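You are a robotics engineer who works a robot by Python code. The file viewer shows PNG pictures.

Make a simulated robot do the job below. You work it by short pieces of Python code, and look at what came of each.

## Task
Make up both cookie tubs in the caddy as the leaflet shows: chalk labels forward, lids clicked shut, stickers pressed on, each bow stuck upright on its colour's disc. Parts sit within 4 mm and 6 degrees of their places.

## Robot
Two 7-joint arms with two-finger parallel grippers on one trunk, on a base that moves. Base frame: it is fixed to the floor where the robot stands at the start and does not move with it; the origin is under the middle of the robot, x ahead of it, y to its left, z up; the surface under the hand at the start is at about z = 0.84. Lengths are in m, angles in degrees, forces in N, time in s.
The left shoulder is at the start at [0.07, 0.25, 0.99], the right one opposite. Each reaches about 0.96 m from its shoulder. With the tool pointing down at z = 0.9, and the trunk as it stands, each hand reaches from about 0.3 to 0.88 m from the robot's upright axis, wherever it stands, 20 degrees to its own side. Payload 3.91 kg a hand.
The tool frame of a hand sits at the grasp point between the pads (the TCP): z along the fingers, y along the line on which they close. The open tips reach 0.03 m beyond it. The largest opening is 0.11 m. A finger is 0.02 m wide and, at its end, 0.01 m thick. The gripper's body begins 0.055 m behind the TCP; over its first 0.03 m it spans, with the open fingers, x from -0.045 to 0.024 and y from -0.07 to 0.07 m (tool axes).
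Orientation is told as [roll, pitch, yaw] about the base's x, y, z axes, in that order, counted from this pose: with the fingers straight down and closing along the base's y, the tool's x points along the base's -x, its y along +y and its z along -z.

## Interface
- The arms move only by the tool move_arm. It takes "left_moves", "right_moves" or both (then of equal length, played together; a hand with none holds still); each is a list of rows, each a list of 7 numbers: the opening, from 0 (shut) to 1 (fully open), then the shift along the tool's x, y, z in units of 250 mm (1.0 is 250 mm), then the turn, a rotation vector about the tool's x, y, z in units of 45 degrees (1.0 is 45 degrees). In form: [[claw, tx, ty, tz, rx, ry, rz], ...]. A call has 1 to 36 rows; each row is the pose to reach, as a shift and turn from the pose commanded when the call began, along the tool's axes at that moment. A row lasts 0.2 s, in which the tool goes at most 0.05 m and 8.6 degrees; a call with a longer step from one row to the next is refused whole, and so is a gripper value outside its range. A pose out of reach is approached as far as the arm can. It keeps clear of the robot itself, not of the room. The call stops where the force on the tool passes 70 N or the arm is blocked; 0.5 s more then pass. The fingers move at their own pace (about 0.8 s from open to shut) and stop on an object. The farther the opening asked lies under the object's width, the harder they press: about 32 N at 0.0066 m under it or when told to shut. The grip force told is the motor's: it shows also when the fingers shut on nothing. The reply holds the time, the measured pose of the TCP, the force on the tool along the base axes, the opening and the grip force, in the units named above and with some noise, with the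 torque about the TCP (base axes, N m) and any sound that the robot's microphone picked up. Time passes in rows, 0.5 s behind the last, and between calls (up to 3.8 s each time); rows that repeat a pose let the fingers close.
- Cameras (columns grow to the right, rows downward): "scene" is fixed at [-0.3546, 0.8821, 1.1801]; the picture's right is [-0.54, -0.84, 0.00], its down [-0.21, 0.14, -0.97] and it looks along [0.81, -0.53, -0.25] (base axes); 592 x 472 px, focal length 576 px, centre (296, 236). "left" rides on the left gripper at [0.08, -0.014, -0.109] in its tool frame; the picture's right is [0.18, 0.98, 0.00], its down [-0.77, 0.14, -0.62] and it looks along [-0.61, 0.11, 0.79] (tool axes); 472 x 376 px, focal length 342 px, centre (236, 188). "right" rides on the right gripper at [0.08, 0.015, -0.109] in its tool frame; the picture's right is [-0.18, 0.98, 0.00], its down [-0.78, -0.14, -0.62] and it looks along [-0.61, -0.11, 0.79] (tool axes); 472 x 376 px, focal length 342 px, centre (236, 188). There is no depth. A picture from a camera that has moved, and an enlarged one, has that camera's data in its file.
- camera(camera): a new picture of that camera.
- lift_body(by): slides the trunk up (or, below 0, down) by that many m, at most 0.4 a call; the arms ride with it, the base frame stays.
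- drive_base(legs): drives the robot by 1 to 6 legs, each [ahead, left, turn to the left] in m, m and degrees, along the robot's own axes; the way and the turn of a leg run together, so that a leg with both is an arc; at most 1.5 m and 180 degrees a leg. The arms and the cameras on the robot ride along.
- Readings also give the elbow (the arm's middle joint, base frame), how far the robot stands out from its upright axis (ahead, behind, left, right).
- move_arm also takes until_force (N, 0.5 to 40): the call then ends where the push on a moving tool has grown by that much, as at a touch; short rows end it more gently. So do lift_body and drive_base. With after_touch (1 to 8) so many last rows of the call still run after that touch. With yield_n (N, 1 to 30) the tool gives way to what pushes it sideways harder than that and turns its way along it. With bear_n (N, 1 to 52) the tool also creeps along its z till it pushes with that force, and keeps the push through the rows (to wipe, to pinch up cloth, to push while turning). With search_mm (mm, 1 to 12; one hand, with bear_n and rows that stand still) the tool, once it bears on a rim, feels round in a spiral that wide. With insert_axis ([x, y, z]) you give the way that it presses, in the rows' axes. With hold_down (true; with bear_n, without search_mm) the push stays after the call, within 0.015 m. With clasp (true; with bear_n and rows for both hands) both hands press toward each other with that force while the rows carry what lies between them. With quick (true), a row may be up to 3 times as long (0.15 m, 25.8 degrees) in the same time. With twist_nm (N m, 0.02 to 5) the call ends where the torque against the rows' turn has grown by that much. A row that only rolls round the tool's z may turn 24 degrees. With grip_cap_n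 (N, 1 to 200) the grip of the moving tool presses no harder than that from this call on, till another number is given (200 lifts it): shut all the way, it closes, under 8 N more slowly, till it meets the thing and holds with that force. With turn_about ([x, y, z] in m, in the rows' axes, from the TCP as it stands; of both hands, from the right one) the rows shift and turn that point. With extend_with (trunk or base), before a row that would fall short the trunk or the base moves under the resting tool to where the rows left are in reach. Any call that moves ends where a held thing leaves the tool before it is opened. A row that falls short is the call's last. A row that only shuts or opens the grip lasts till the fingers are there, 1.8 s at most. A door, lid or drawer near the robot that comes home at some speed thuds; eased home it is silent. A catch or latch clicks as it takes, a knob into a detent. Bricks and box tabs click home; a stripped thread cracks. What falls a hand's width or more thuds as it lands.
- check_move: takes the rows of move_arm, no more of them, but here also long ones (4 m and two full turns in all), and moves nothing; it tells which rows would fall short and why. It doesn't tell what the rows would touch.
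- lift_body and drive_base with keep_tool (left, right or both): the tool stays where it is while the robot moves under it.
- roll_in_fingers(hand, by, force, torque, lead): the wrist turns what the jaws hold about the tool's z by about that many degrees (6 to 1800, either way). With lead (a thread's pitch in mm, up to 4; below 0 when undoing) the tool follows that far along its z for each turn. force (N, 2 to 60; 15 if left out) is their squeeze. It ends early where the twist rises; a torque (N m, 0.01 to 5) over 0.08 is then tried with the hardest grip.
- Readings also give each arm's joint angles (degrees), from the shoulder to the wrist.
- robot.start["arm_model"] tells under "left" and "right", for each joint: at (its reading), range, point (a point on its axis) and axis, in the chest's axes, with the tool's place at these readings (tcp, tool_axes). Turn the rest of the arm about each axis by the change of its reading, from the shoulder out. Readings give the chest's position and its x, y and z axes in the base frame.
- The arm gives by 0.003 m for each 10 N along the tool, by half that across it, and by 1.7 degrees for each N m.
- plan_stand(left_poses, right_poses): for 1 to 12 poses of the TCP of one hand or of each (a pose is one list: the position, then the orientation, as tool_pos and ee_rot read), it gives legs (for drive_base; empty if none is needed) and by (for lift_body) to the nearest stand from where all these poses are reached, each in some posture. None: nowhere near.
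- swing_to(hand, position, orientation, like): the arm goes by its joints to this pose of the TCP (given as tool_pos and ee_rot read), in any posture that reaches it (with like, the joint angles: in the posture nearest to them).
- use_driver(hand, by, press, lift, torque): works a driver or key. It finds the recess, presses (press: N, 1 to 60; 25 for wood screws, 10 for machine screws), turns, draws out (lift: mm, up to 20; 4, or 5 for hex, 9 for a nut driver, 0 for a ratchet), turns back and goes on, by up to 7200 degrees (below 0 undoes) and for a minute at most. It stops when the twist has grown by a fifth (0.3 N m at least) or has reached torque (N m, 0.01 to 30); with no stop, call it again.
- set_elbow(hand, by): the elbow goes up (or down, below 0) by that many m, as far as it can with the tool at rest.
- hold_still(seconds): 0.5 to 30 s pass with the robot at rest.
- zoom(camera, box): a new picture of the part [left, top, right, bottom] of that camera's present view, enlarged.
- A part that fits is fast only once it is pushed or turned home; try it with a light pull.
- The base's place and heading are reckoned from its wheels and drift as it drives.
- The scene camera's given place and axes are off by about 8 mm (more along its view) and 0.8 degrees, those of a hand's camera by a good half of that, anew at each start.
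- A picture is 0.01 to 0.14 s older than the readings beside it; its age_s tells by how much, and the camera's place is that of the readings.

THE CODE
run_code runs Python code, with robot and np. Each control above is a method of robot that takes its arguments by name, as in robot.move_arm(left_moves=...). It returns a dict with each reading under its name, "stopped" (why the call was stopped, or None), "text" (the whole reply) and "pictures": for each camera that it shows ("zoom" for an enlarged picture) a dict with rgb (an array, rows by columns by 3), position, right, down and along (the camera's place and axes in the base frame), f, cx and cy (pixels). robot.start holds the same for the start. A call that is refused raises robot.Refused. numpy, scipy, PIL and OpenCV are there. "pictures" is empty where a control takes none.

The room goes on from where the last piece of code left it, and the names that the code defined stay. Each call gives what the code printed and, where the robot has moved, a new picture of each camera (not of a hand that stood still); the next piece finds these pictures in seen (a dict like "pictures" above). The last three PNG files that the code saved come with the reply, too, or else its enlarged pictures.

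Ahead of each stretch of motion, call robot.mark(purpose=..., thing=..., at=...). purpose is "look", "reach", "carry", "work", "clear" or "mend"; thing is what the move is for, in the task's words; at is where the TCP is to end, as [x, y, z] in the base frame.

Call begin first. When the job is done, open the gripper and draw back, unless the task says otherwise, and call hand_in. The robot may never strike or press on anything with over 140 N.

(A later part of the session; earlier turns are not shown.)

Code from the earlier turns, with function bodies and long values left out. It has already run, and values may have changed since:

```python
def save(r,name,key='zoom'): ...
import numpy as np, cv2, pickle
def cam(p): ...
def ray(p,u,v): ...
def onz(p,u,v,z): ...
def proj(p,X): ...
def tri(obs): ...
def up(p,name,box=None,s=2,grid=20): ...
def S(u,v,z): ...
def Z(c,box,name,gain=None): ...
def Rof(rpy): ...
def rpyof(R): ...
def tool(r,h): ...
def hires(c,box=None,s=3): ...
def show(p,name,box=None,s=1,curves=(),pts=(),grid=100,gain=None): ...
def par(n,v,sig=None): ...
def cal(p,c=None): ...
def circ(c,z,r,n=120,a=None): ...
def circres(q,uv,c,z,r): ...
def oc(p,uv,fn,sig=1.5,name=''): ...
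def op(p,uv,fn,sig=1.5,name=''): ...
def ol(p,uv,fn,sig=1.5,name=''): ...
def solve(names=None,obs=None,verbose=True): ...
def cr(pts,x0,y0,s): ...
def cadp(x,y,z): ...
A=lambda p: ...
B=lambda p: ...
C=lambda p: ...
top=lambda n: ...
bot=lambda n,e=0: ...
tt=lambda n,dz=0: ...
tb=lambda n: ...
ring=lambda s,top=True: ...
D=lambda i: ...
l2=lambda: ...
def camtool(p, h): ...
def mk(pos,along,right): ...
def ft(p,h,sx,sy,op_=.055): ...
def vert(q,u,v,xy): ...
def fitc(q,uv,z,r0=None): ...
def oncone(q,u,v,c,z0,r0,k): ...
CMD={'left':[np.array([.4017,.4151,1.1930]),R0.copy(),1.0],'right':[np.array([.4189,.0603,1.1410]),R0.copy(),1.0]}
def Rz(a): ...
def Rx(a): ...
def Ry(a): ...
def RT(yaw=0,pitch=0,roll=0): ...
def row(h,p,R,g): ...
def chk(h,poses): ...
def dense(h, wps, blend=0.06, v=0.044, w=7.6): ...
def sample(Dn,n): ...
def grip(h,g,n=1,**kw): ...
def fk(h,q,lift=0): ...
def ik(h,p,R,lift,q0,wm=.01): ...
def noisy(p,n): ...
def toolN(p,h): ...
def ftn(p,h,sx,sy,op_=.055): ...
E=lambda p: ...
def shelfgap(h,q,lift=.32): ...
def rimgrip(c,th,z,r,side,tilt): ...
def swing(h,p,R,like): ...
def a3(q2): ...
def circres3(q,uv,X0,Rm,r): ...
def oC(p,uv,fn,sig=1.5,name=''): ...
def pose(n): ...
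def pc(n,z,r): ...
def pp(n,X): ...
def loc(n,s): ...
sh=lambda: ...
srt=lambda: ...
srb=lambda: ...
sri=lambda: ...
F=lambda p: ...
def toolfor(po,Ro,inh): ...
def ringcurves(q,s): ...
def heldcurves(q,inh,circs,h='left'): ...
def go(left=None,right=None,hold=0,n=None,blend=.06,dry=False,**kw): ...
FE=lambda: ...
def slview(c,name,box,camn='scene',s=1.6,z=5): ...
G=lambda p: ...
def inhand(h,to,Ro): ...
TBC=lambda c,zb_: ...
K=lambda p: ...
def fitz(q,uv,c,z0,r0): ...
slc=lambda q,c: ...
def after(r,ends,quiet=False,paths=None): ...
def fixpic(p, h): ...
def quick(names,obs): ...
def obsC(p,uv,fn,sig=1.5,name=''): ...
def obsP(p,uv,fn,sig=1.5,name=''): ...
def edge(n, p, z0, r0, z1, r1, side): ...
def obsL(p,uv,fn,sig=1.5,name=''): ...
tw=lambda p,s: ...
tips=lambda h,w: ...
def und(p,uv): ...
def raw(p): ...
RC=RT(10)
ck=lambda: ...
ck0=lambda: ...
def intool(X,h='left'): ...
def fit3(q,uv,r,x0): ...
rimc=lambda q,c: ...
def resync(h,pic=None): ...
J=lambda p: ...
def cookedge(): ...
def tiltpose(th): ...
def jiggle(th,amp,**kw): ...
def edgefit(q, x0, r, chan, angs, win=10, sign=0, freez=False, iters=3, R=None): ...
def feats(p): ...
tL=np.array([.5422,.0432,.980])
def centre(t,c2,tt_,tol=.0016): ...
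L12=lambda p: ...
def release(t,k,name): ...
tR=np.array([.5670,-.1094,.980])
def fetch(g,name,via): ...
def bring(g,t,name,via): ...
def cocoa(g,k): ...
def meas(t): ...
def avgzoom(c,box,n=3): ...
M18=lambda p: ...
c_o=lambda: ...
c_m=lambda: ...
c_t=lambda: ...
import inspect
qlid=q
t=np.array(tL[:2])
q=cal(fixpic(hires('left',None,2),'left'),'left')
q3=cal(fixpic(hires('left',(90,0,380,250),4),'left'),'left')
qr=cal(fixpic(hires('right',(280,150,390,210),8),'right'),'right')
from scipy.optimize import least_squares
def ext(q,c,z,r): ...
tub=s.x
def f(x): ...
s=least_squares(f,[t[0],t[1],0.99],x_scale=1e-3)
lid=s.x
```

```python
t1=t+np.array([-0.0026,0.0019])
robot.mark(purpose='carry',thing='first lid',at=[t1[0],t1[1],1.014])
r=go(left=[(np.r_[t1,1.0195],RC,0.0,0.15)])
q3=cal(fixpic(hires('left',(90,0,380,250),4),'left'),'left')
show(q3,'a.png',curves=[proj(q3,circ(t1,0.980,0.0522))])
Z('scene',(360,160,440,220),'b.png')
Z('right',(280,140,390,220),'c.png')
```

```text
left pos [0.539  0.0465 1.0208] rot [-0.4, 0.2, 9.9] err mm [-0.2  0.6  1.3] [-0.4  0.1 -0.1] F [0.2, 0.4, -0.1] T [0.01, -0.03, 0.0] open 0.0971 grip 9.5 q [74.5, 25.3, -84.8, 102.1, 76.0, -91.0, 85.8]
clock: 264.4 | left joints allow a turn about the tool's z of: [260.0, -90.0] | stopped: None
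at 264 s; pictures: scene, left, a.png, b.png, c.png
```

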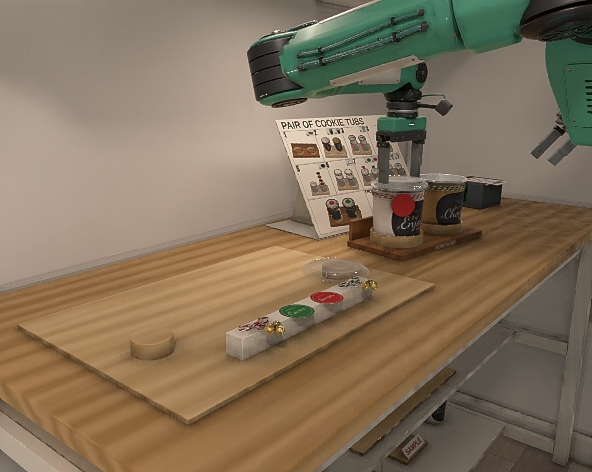

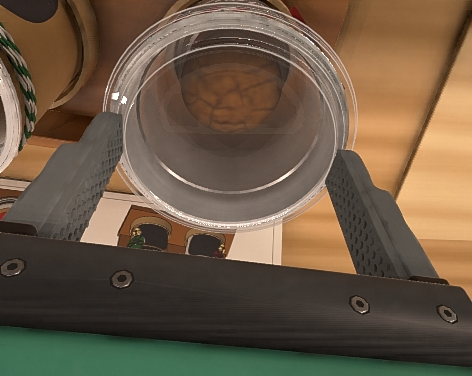

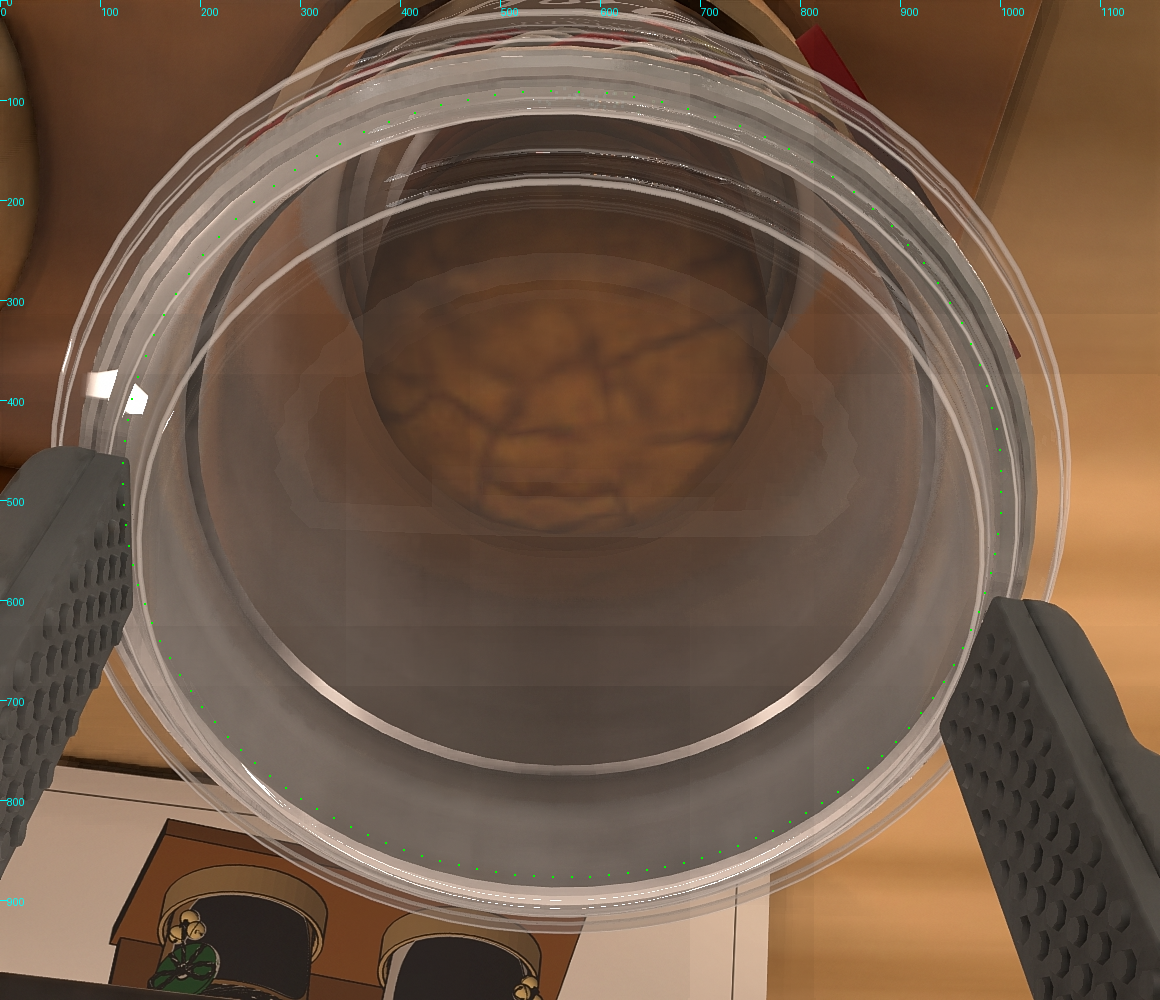

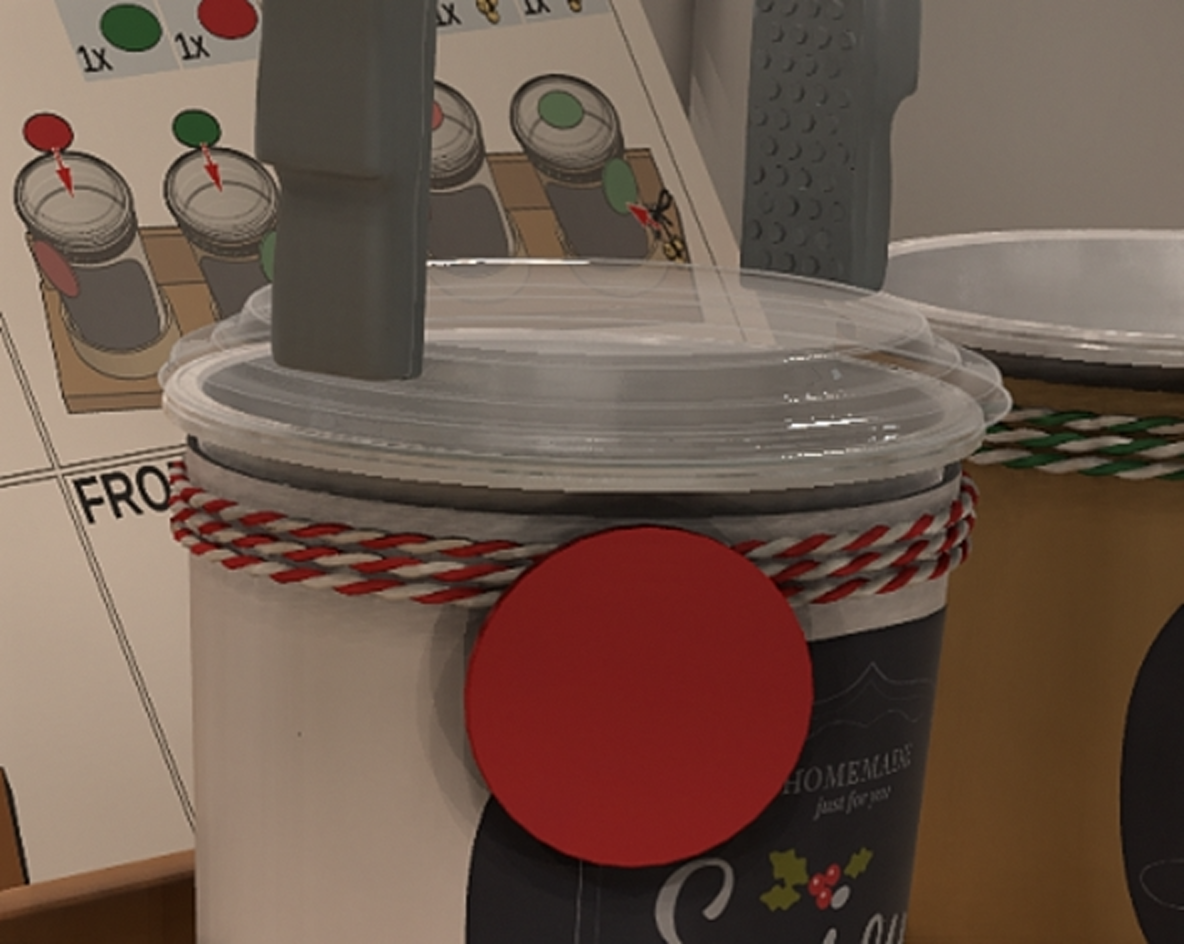

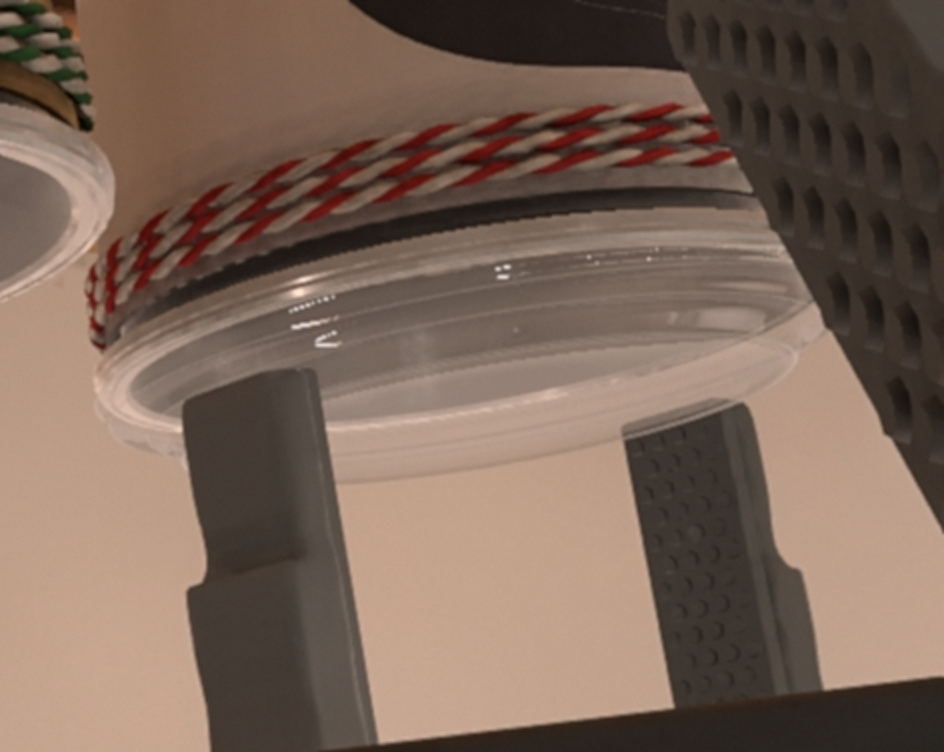

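```python
def f(x):
    a=ext(q3,x[:2],x[2],0.0522);b=ext(q3,x[:2],x[2]-0.0035,0.0583)
    return [a[2]-112,a[3]-886,b[0]-80,b[1]-1037,(x[2]-0.980)*2000]
s=least_squares(f,[t[0],t[1],0.98],x_scale=1e-3);print(s.x,s.fun, s.x[:2]-t1)
t2=t1+np.array([0.0013,0.0003])
robot.mark(purpose='work',thing='first lid',at=[t2[0],t2[1],1.012])
r=go(left=[(np.r_[t2,1.018],RC,0.0,0.05),(np.r_[t2,1.003],RC,0.0,0.03)],blend=0.001,until_force=24)
print(r['text'])
q3=cal(fixpic(hires('left',(90,0,380,250),4),'left'),'left')
show(q3,'a.png')
Z('scene',(360,160,440,220),'b.png')
Z('right',(280,140,390,220),'c.png')
```

```text
[0.5413 0.0461 0.9794] [ 0.6753 -0.7787 -0.949   0.956  -1.2012] [0.0021 0.0002]
left pos [0.5413 0.046  1.0167] rot [-0.1, -0.2, 10.0] err mm [0. 0. 0.] [0. 0. 0.] F [1.4, 0.2, 2.1] T [-0.03, -0.01, -0.01] open 0.0971 grip 9.6 q [74.1, 25.0, -84.8, 101.5, 75.3, -91.0, 85.6]
clock: 267.6 | left joints allow a turn about the tool's z of: [260.0, -100.0] | heard: snap | stopped in row 14 (left hand): the force on the tool changed by as much as was asked; the commanded pose now lies on the row's line, as far along as the tool got | stopped: stopped in row 14 (left hand): the force on the tool changed by as much as was asked; the commanded pose now lies on the row's line, as far along as the tool got
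cmd now left [0.5405 0.0462 1.0166] off line 0.0008
clock: 267.6
left_tool_pos: [0.5413, 0.046, 1.0167]
left_ee_rot: [-0.1, -0.2, 10.0]
left_force: [1.4, 0.2, 2.1]
left_torque: [-0.03, -0.01, -0.01]
left_opening: 0.0971
left_grasp_force: 9.6
left_joint angles: [74.1, 25.0, -84.8, 101.5, 75.3, -91.0, 85.6]
left_elbow: [0.4282, 0.4006, 1.2071]
right_tool_pos: [0.4084, -0.2827, 1.0503]
right_ee_rot: [0.1, -40.0, 52.1]
right_force: [0.1, -0.4, -0.2]
right_torque: [0.03, 0.02, 0.04]
right_opening: 0.11
right_grasp_force: 0.0
right_joint angles: [69.3, 88.6, -91.3, 138.9, 72.3, -36.2, 0.5]
right_elbow: [0.0985, -0.6496, 1.2939]
left joints allow a turn about the tool's z of: [260.0, -100.0]
trunk travel left (down, up): [-0.74, 0.2]
robot x, y, heading: [0.0003, -0.0024, -0.1]
stands out: [0.589, 0.29, 0.466, 0.724]
chest position: [0.004, -0.003, 1.304]
chest axes: [[1.0, -0.0001, -0.0028], [0.0001, 1.0, 0.0013], [0.0028, -0.0013, 1.0]]
heard: snap
stopped in row 14 (left hand): the force on the tool changed by as much as was asked; the commanded pose now lies on the row's line, as far along as the tool got
at 268 s; pictures: scene, left, a.png, b.png, c.png
```

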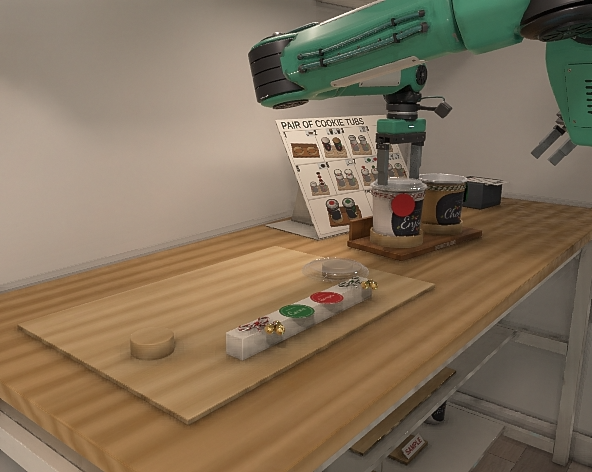

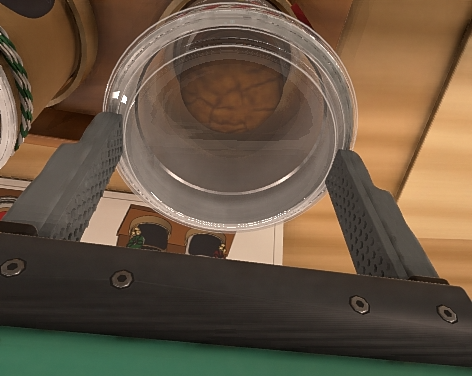

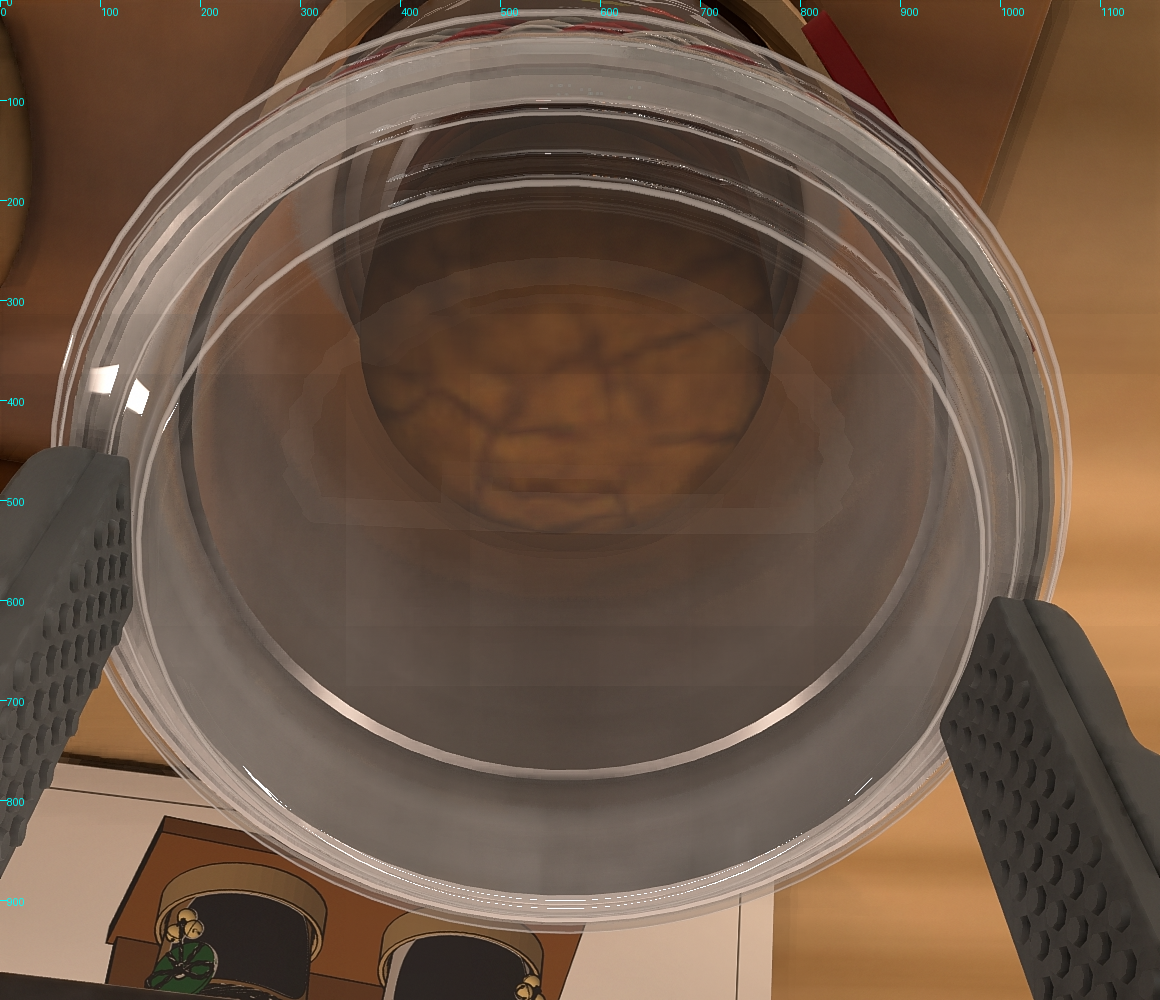

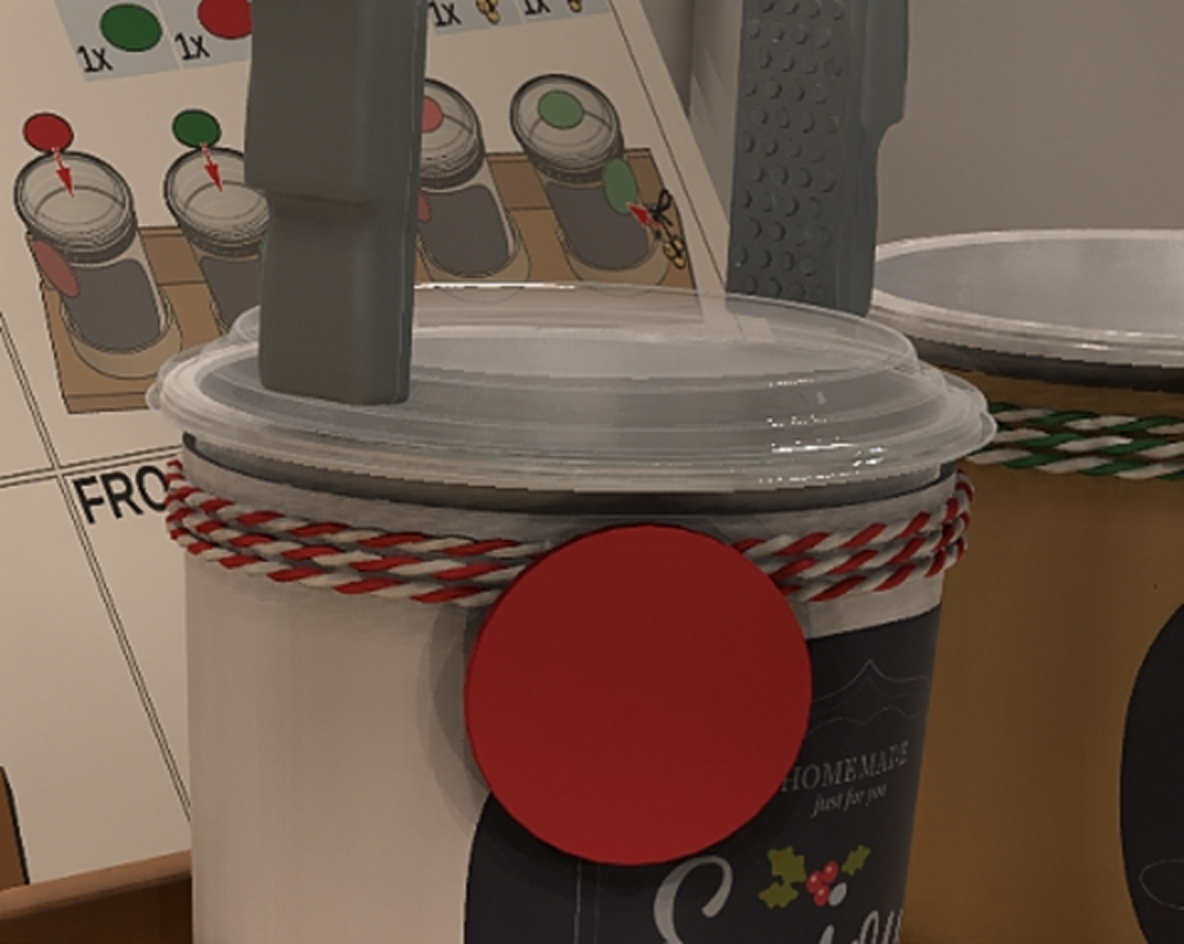

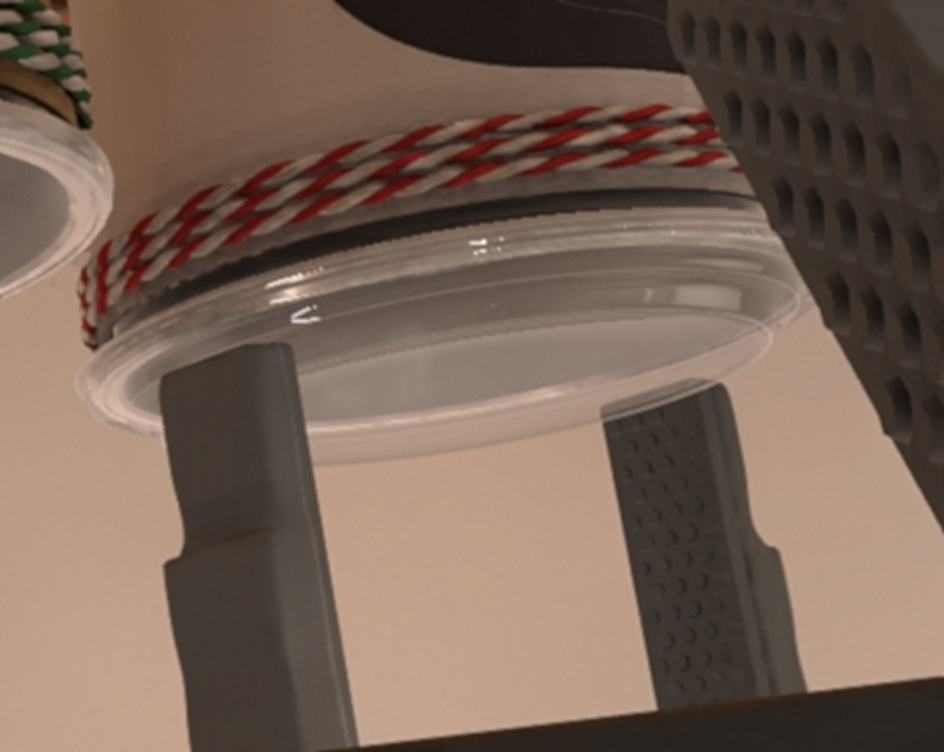

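```python
robot.mark(purpose='work',thing='first lid',at=[t2[0],t2[1],1.020])
r=go(left=[(np.r_[t2,1.0205],RC,0.0,0.05)],hold=2)
Z('scene',(360,160,440,220),'b.png')
q3=cal(fixpic(hires('left',(90,0,380,250),4),'left'),'left')
show(q3,'a.png')
```

```text
left pos [0.5406 0.046  1.0189] rot [-0.1, -0.1, 9.9] err mm [ 0.1 -0.2 -1.6] [-0.1 -0.1 -0.1] F [-0.6, 0.4, -1.6] T [-0.04, -0.02, 0.03] open 0.0971 grip 10.2 q [74.3, 25.2, -84.7, 101.9, 75.5, -91.3, 85.8]
clock: 268.9 | left joints allow a turn about the tool's z of: [260.0, -90.0] | stopped: None
at 269 s; pictures: scene, b.png, a.png
```

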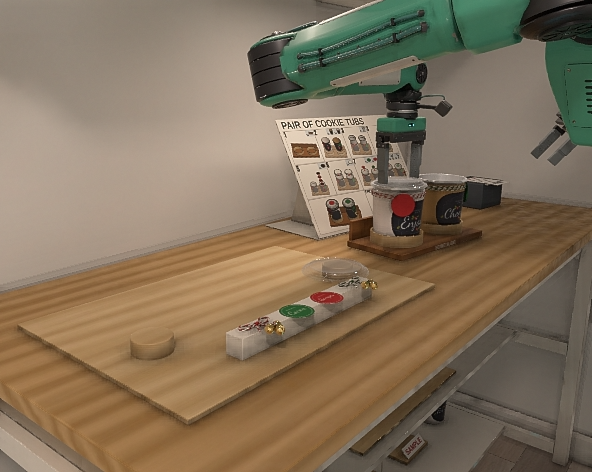

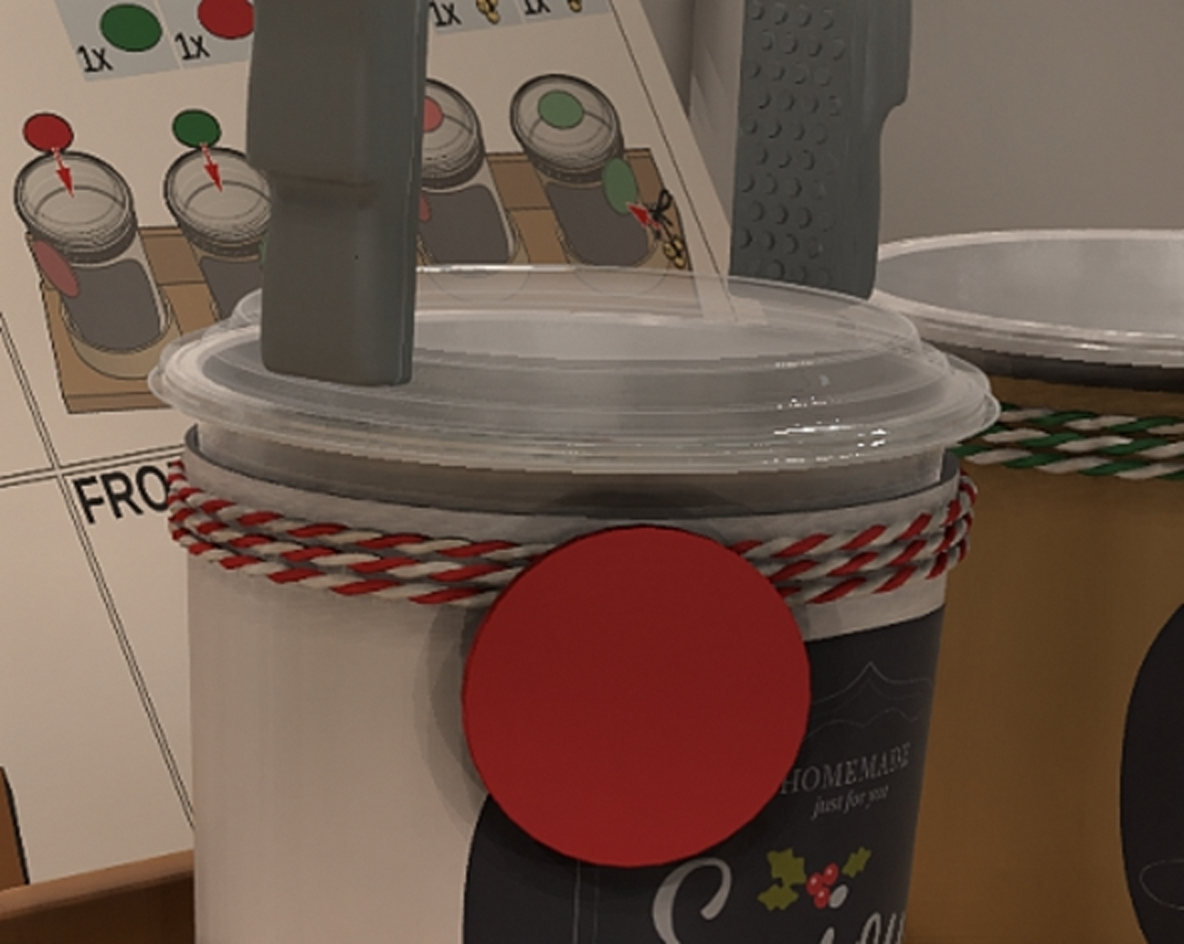

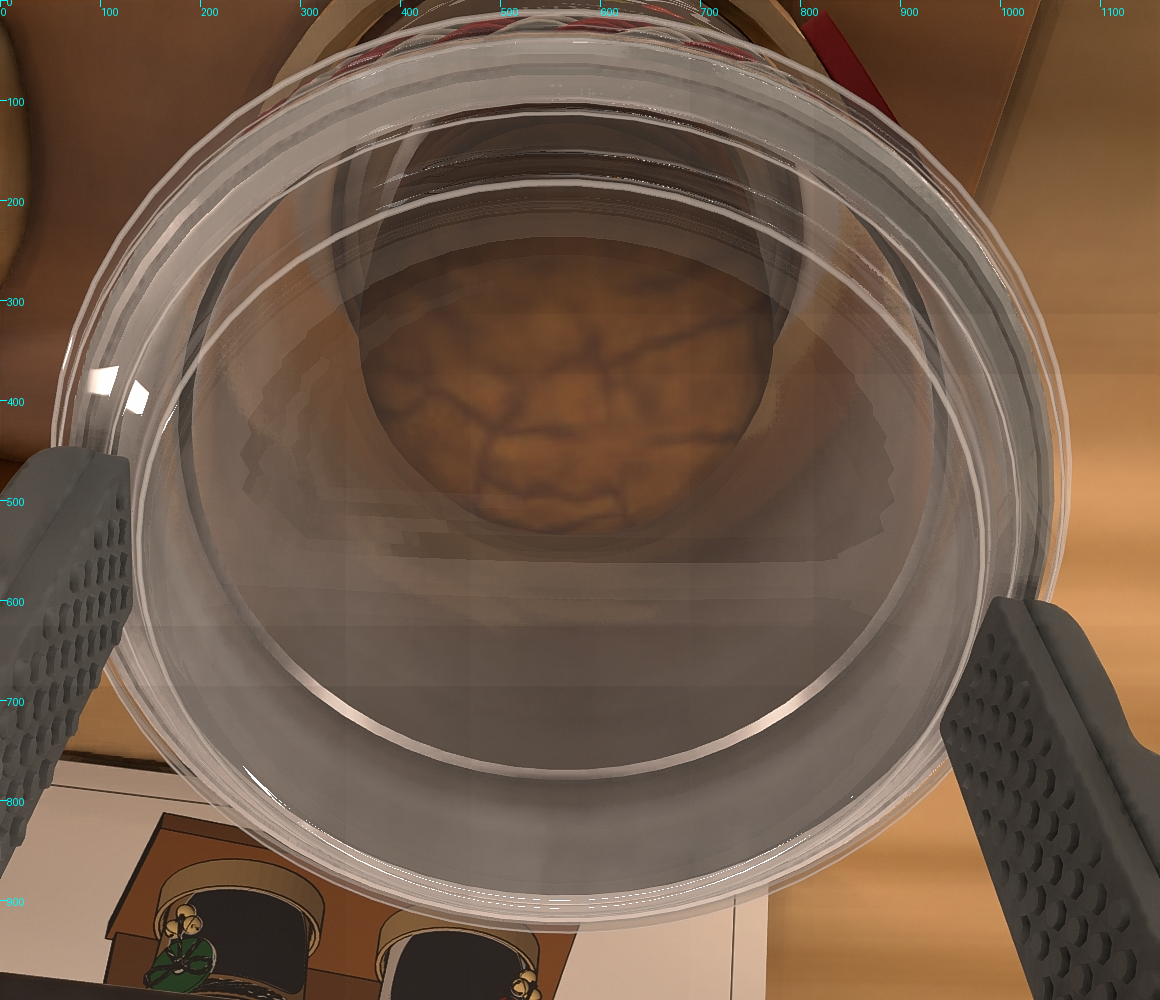

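```python
r=go(left=[(np.r_[t2,1.0160],RC,0.0,0.05)],hold=1)
assert r['left_force'][2]>-0.6, 'not down'
robot.mark(purpose='clear',thing='first lid',at=[t2[0],t2[1],1.05])
r=go(left=[(np.r_[t2,1.0168],RC,0.94,0.05)],hold=2)
l2=np.array([0.4262,0.2935])
robot.mark(purpose='reach',thing='second lid',at=[l2[0],l2[1],0.899])
r=go(left=[(np.r_[t2,1.05],RC,0.94,0.5),(np.array([0.455,0.235,1.03]),RC,0.94,0.9),(np.r_[l2,0.935],RC,0.94,0.6)],blend=0.04)
q=cal(fixpic(hires('left',(90,0,380,250),4),'left'),'left')
show(q,'a.png',curves=[proj(q,circ(l2,0.8616,0.0599)),proj(q,circ(l2,0.8616+0.0105,0.0472))])
Z('scene',(290,235,380,302),'b.png')
Z('scene',(360,160,440,220),'c.png')
```

```text
left pos [0.541  0.0467 1.0153] rot [-0.2, -0.1, 9.9] err mm [ 0.5  0.5 -0.7] [-0.2 -0.1 -0.1] F [0.2, -1.5, 0.0] T [-0.13, -0.01, 0.01] open 0.0971 grip 9.5 q [74.0, 25.2, -84.7, 101.7, 75.3, -91.0, 85.6]
clock: 270.0 | left joints allow a turn about the tool's z of: [260.0, -90.0] | stopped: None
left pos [0.5406 0.045  1.0167] rot [-0.1, -0.1, 9.9] err mm [ 0.1 -1.2 -0.1] [-0.1 -0.1 -0.1] F [0.8, -0.1, -0.6] T [-0.01, -0.03, -0.03] open 0.1033 grip 0.1 q [74.1, 25.1, -84.7, 101.7, 75.4, -91.2, 85.7]
clock: 272.0 | left joints allow a turn about the tool's z of: [260.0, -90.0] | stopped: None
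left pos [0.4252 0.2935 0.9351] rot [-0.1, -0.1, 9.9] err mm [-1.   0.   0.1] [-0.1 -0.1 -0.1] F [0.0, 0.0, 1.1] T [0.04, -0.01, 0.02] open 0.1033 grip 0.0 q [61.6, 64.6, -87.9, 124.1, 66.2, -77.4, 71.8]
clock: 275.8 | left joints allow a turn about the tool's z of: [250.0, -100.0] | stopped: None
at 276 s; pictures: scene, left, a.png, b.png, c.png
```

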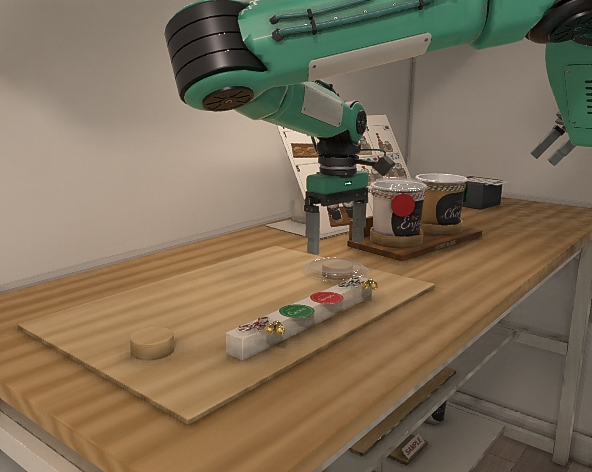

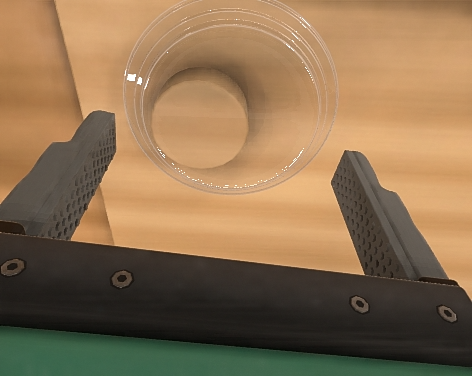

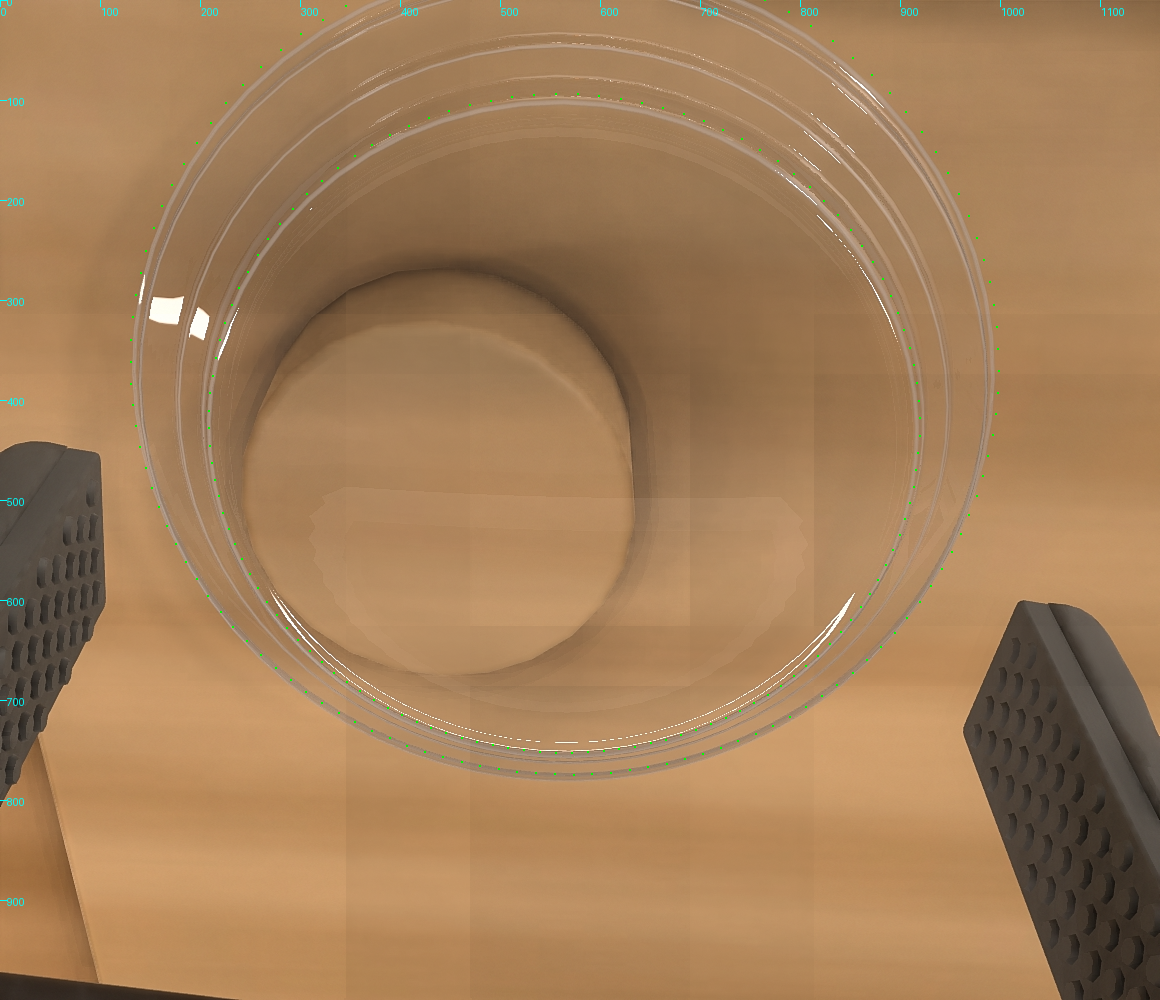

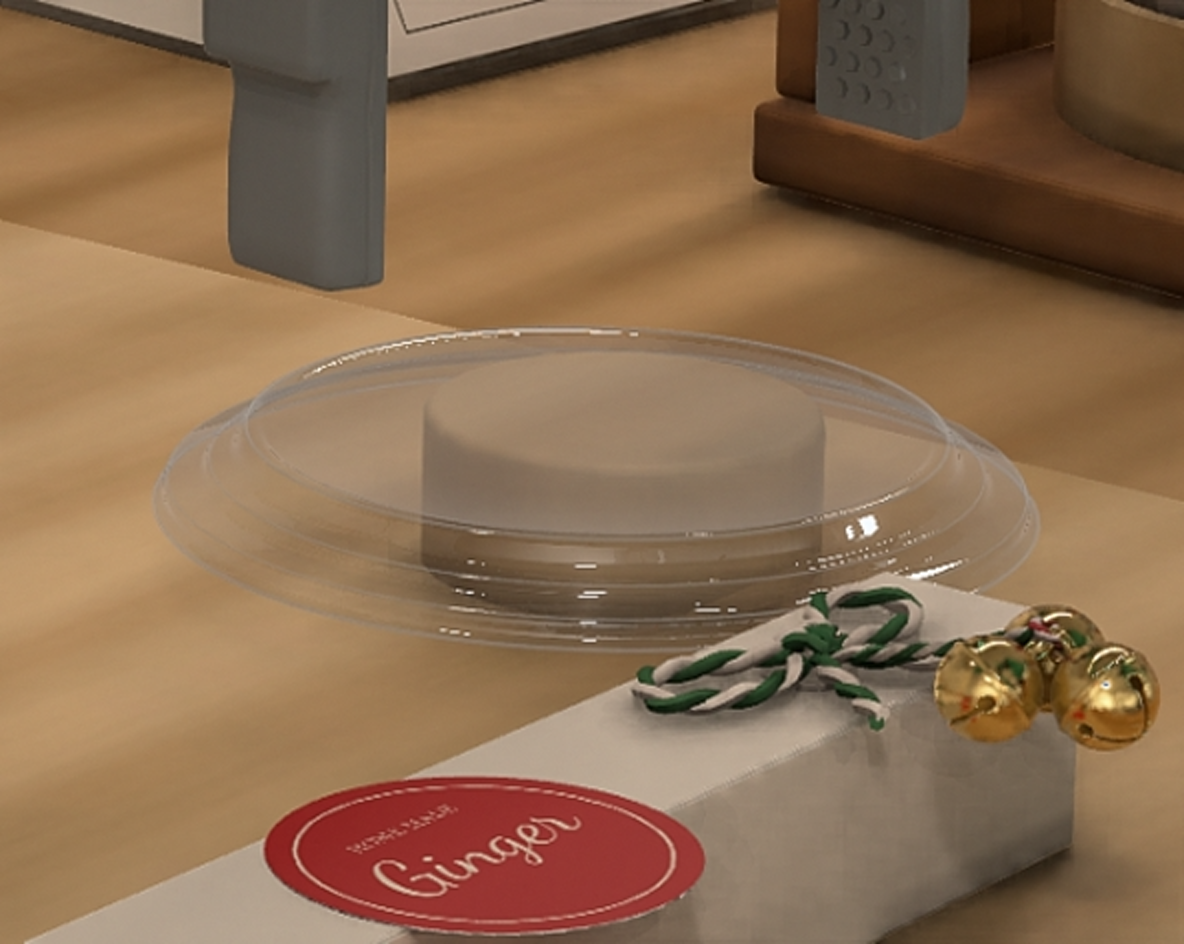

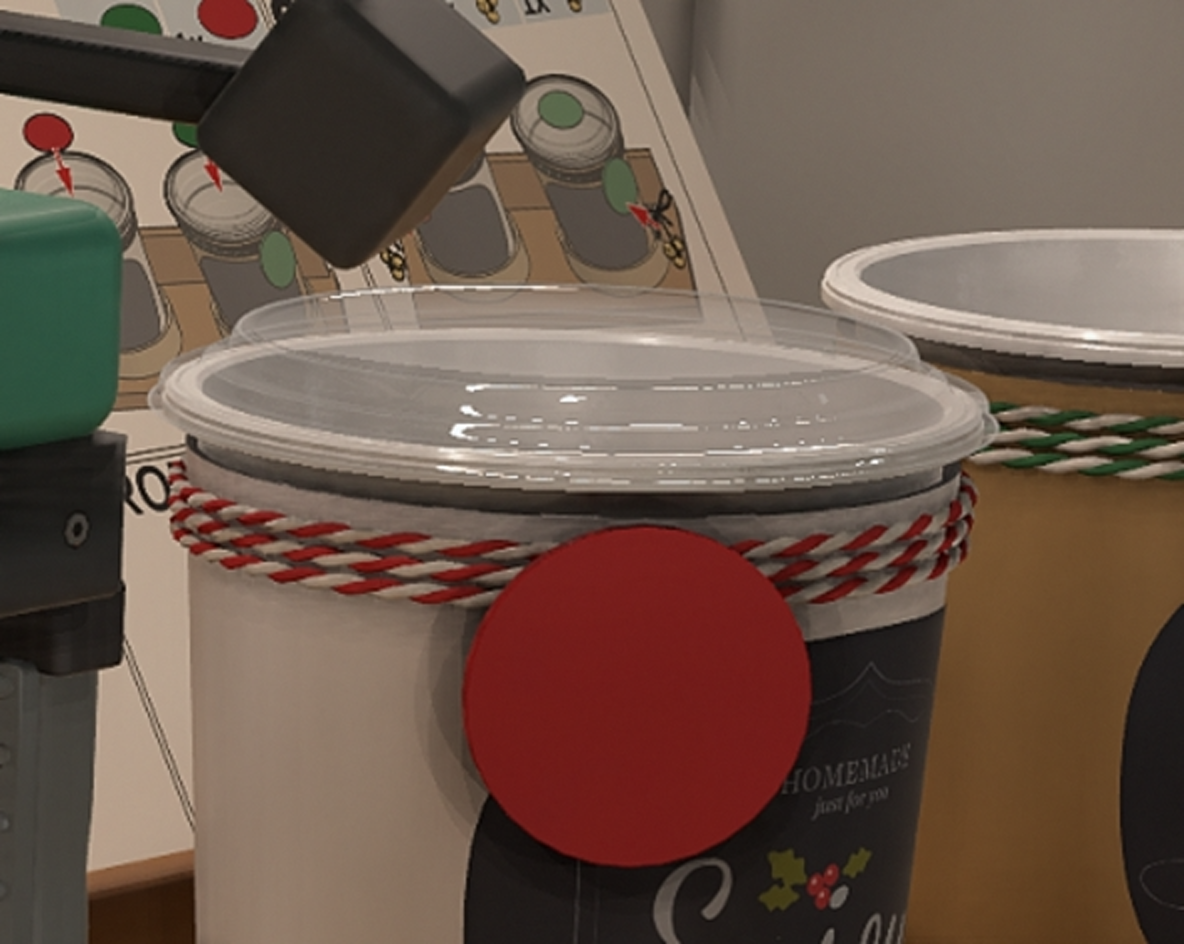

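```python
def f(x):
    b=ext(q,x[:2],x[2],0.0599);a=ext(q,x[:2],x[2]+0.0105,0.0472)
    return np.array([b[0]-132,b[1]-994,b[3]-780,a[2]-101,a[0]-205,a[1]-921])-np.array([-2.46,2.47,-4.28,2.73,139.4-137,981.7-985])*0.87
s=least_squares(f,[l2[0],l2[1],0.8616],x_scale=1e-3);print(s.x,s.fun)
l2f=s.x[:2]-np.array([0.0005,0]);zg=0.5*(s.x[2]+0.8616)+0.0378
print(l2f,zg)
robot.mark(purpose='reach',thing='second lid',at=[l2f[0],l2f[1],zg])
r=go(left=[(np.r_[l2f,zg+0.008],RC,0.94,0.3),(np.r_[l2f,zg+0.0005],RC,0.94,0.08)],blend=0.002)
q=cal(fixpic(hires('left',(90,0,380,250),4),'left'),'left')
p=CMD['left'][0]
show(q,'a.png',curves=[proj(q,circ(p[:2]+[0.0005,0],p[2]-0.0378,0.0599)),proj(q,circ(p[:2]+[0.0005,0],p[2]-0.0378+0.0105,0.0472))])
Z('scene',(290,235,380,302),'b.png')
```

```text
[0.427  0.2935 0.8615] [ 0.3454 -0.3694  2.2239 -1.5108  1.2526 -1.237 ]
[0.4265 0.2935] 0.8993716773671305
left pos [0.4261 0.2938 0.9001] rot [-0.1, -0.1, 9.9] err mm [-0.4  0.3  0.2] [-0.1 -0.1 -0.1] F [-0.9, -0.2, -0.5] T [0.0, -0.02, 0.04] open 0.1033 grip 0.1 q [59.7, 62.9, -90.9, 120.9, 62.9, -73.6, 72.0]
clock: 277.5 | left joints allow a turn about the tool's z of: [250.0, -100.0] | stopped: None
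at 277 s; pictures: scene, left, a.png, b.png
```

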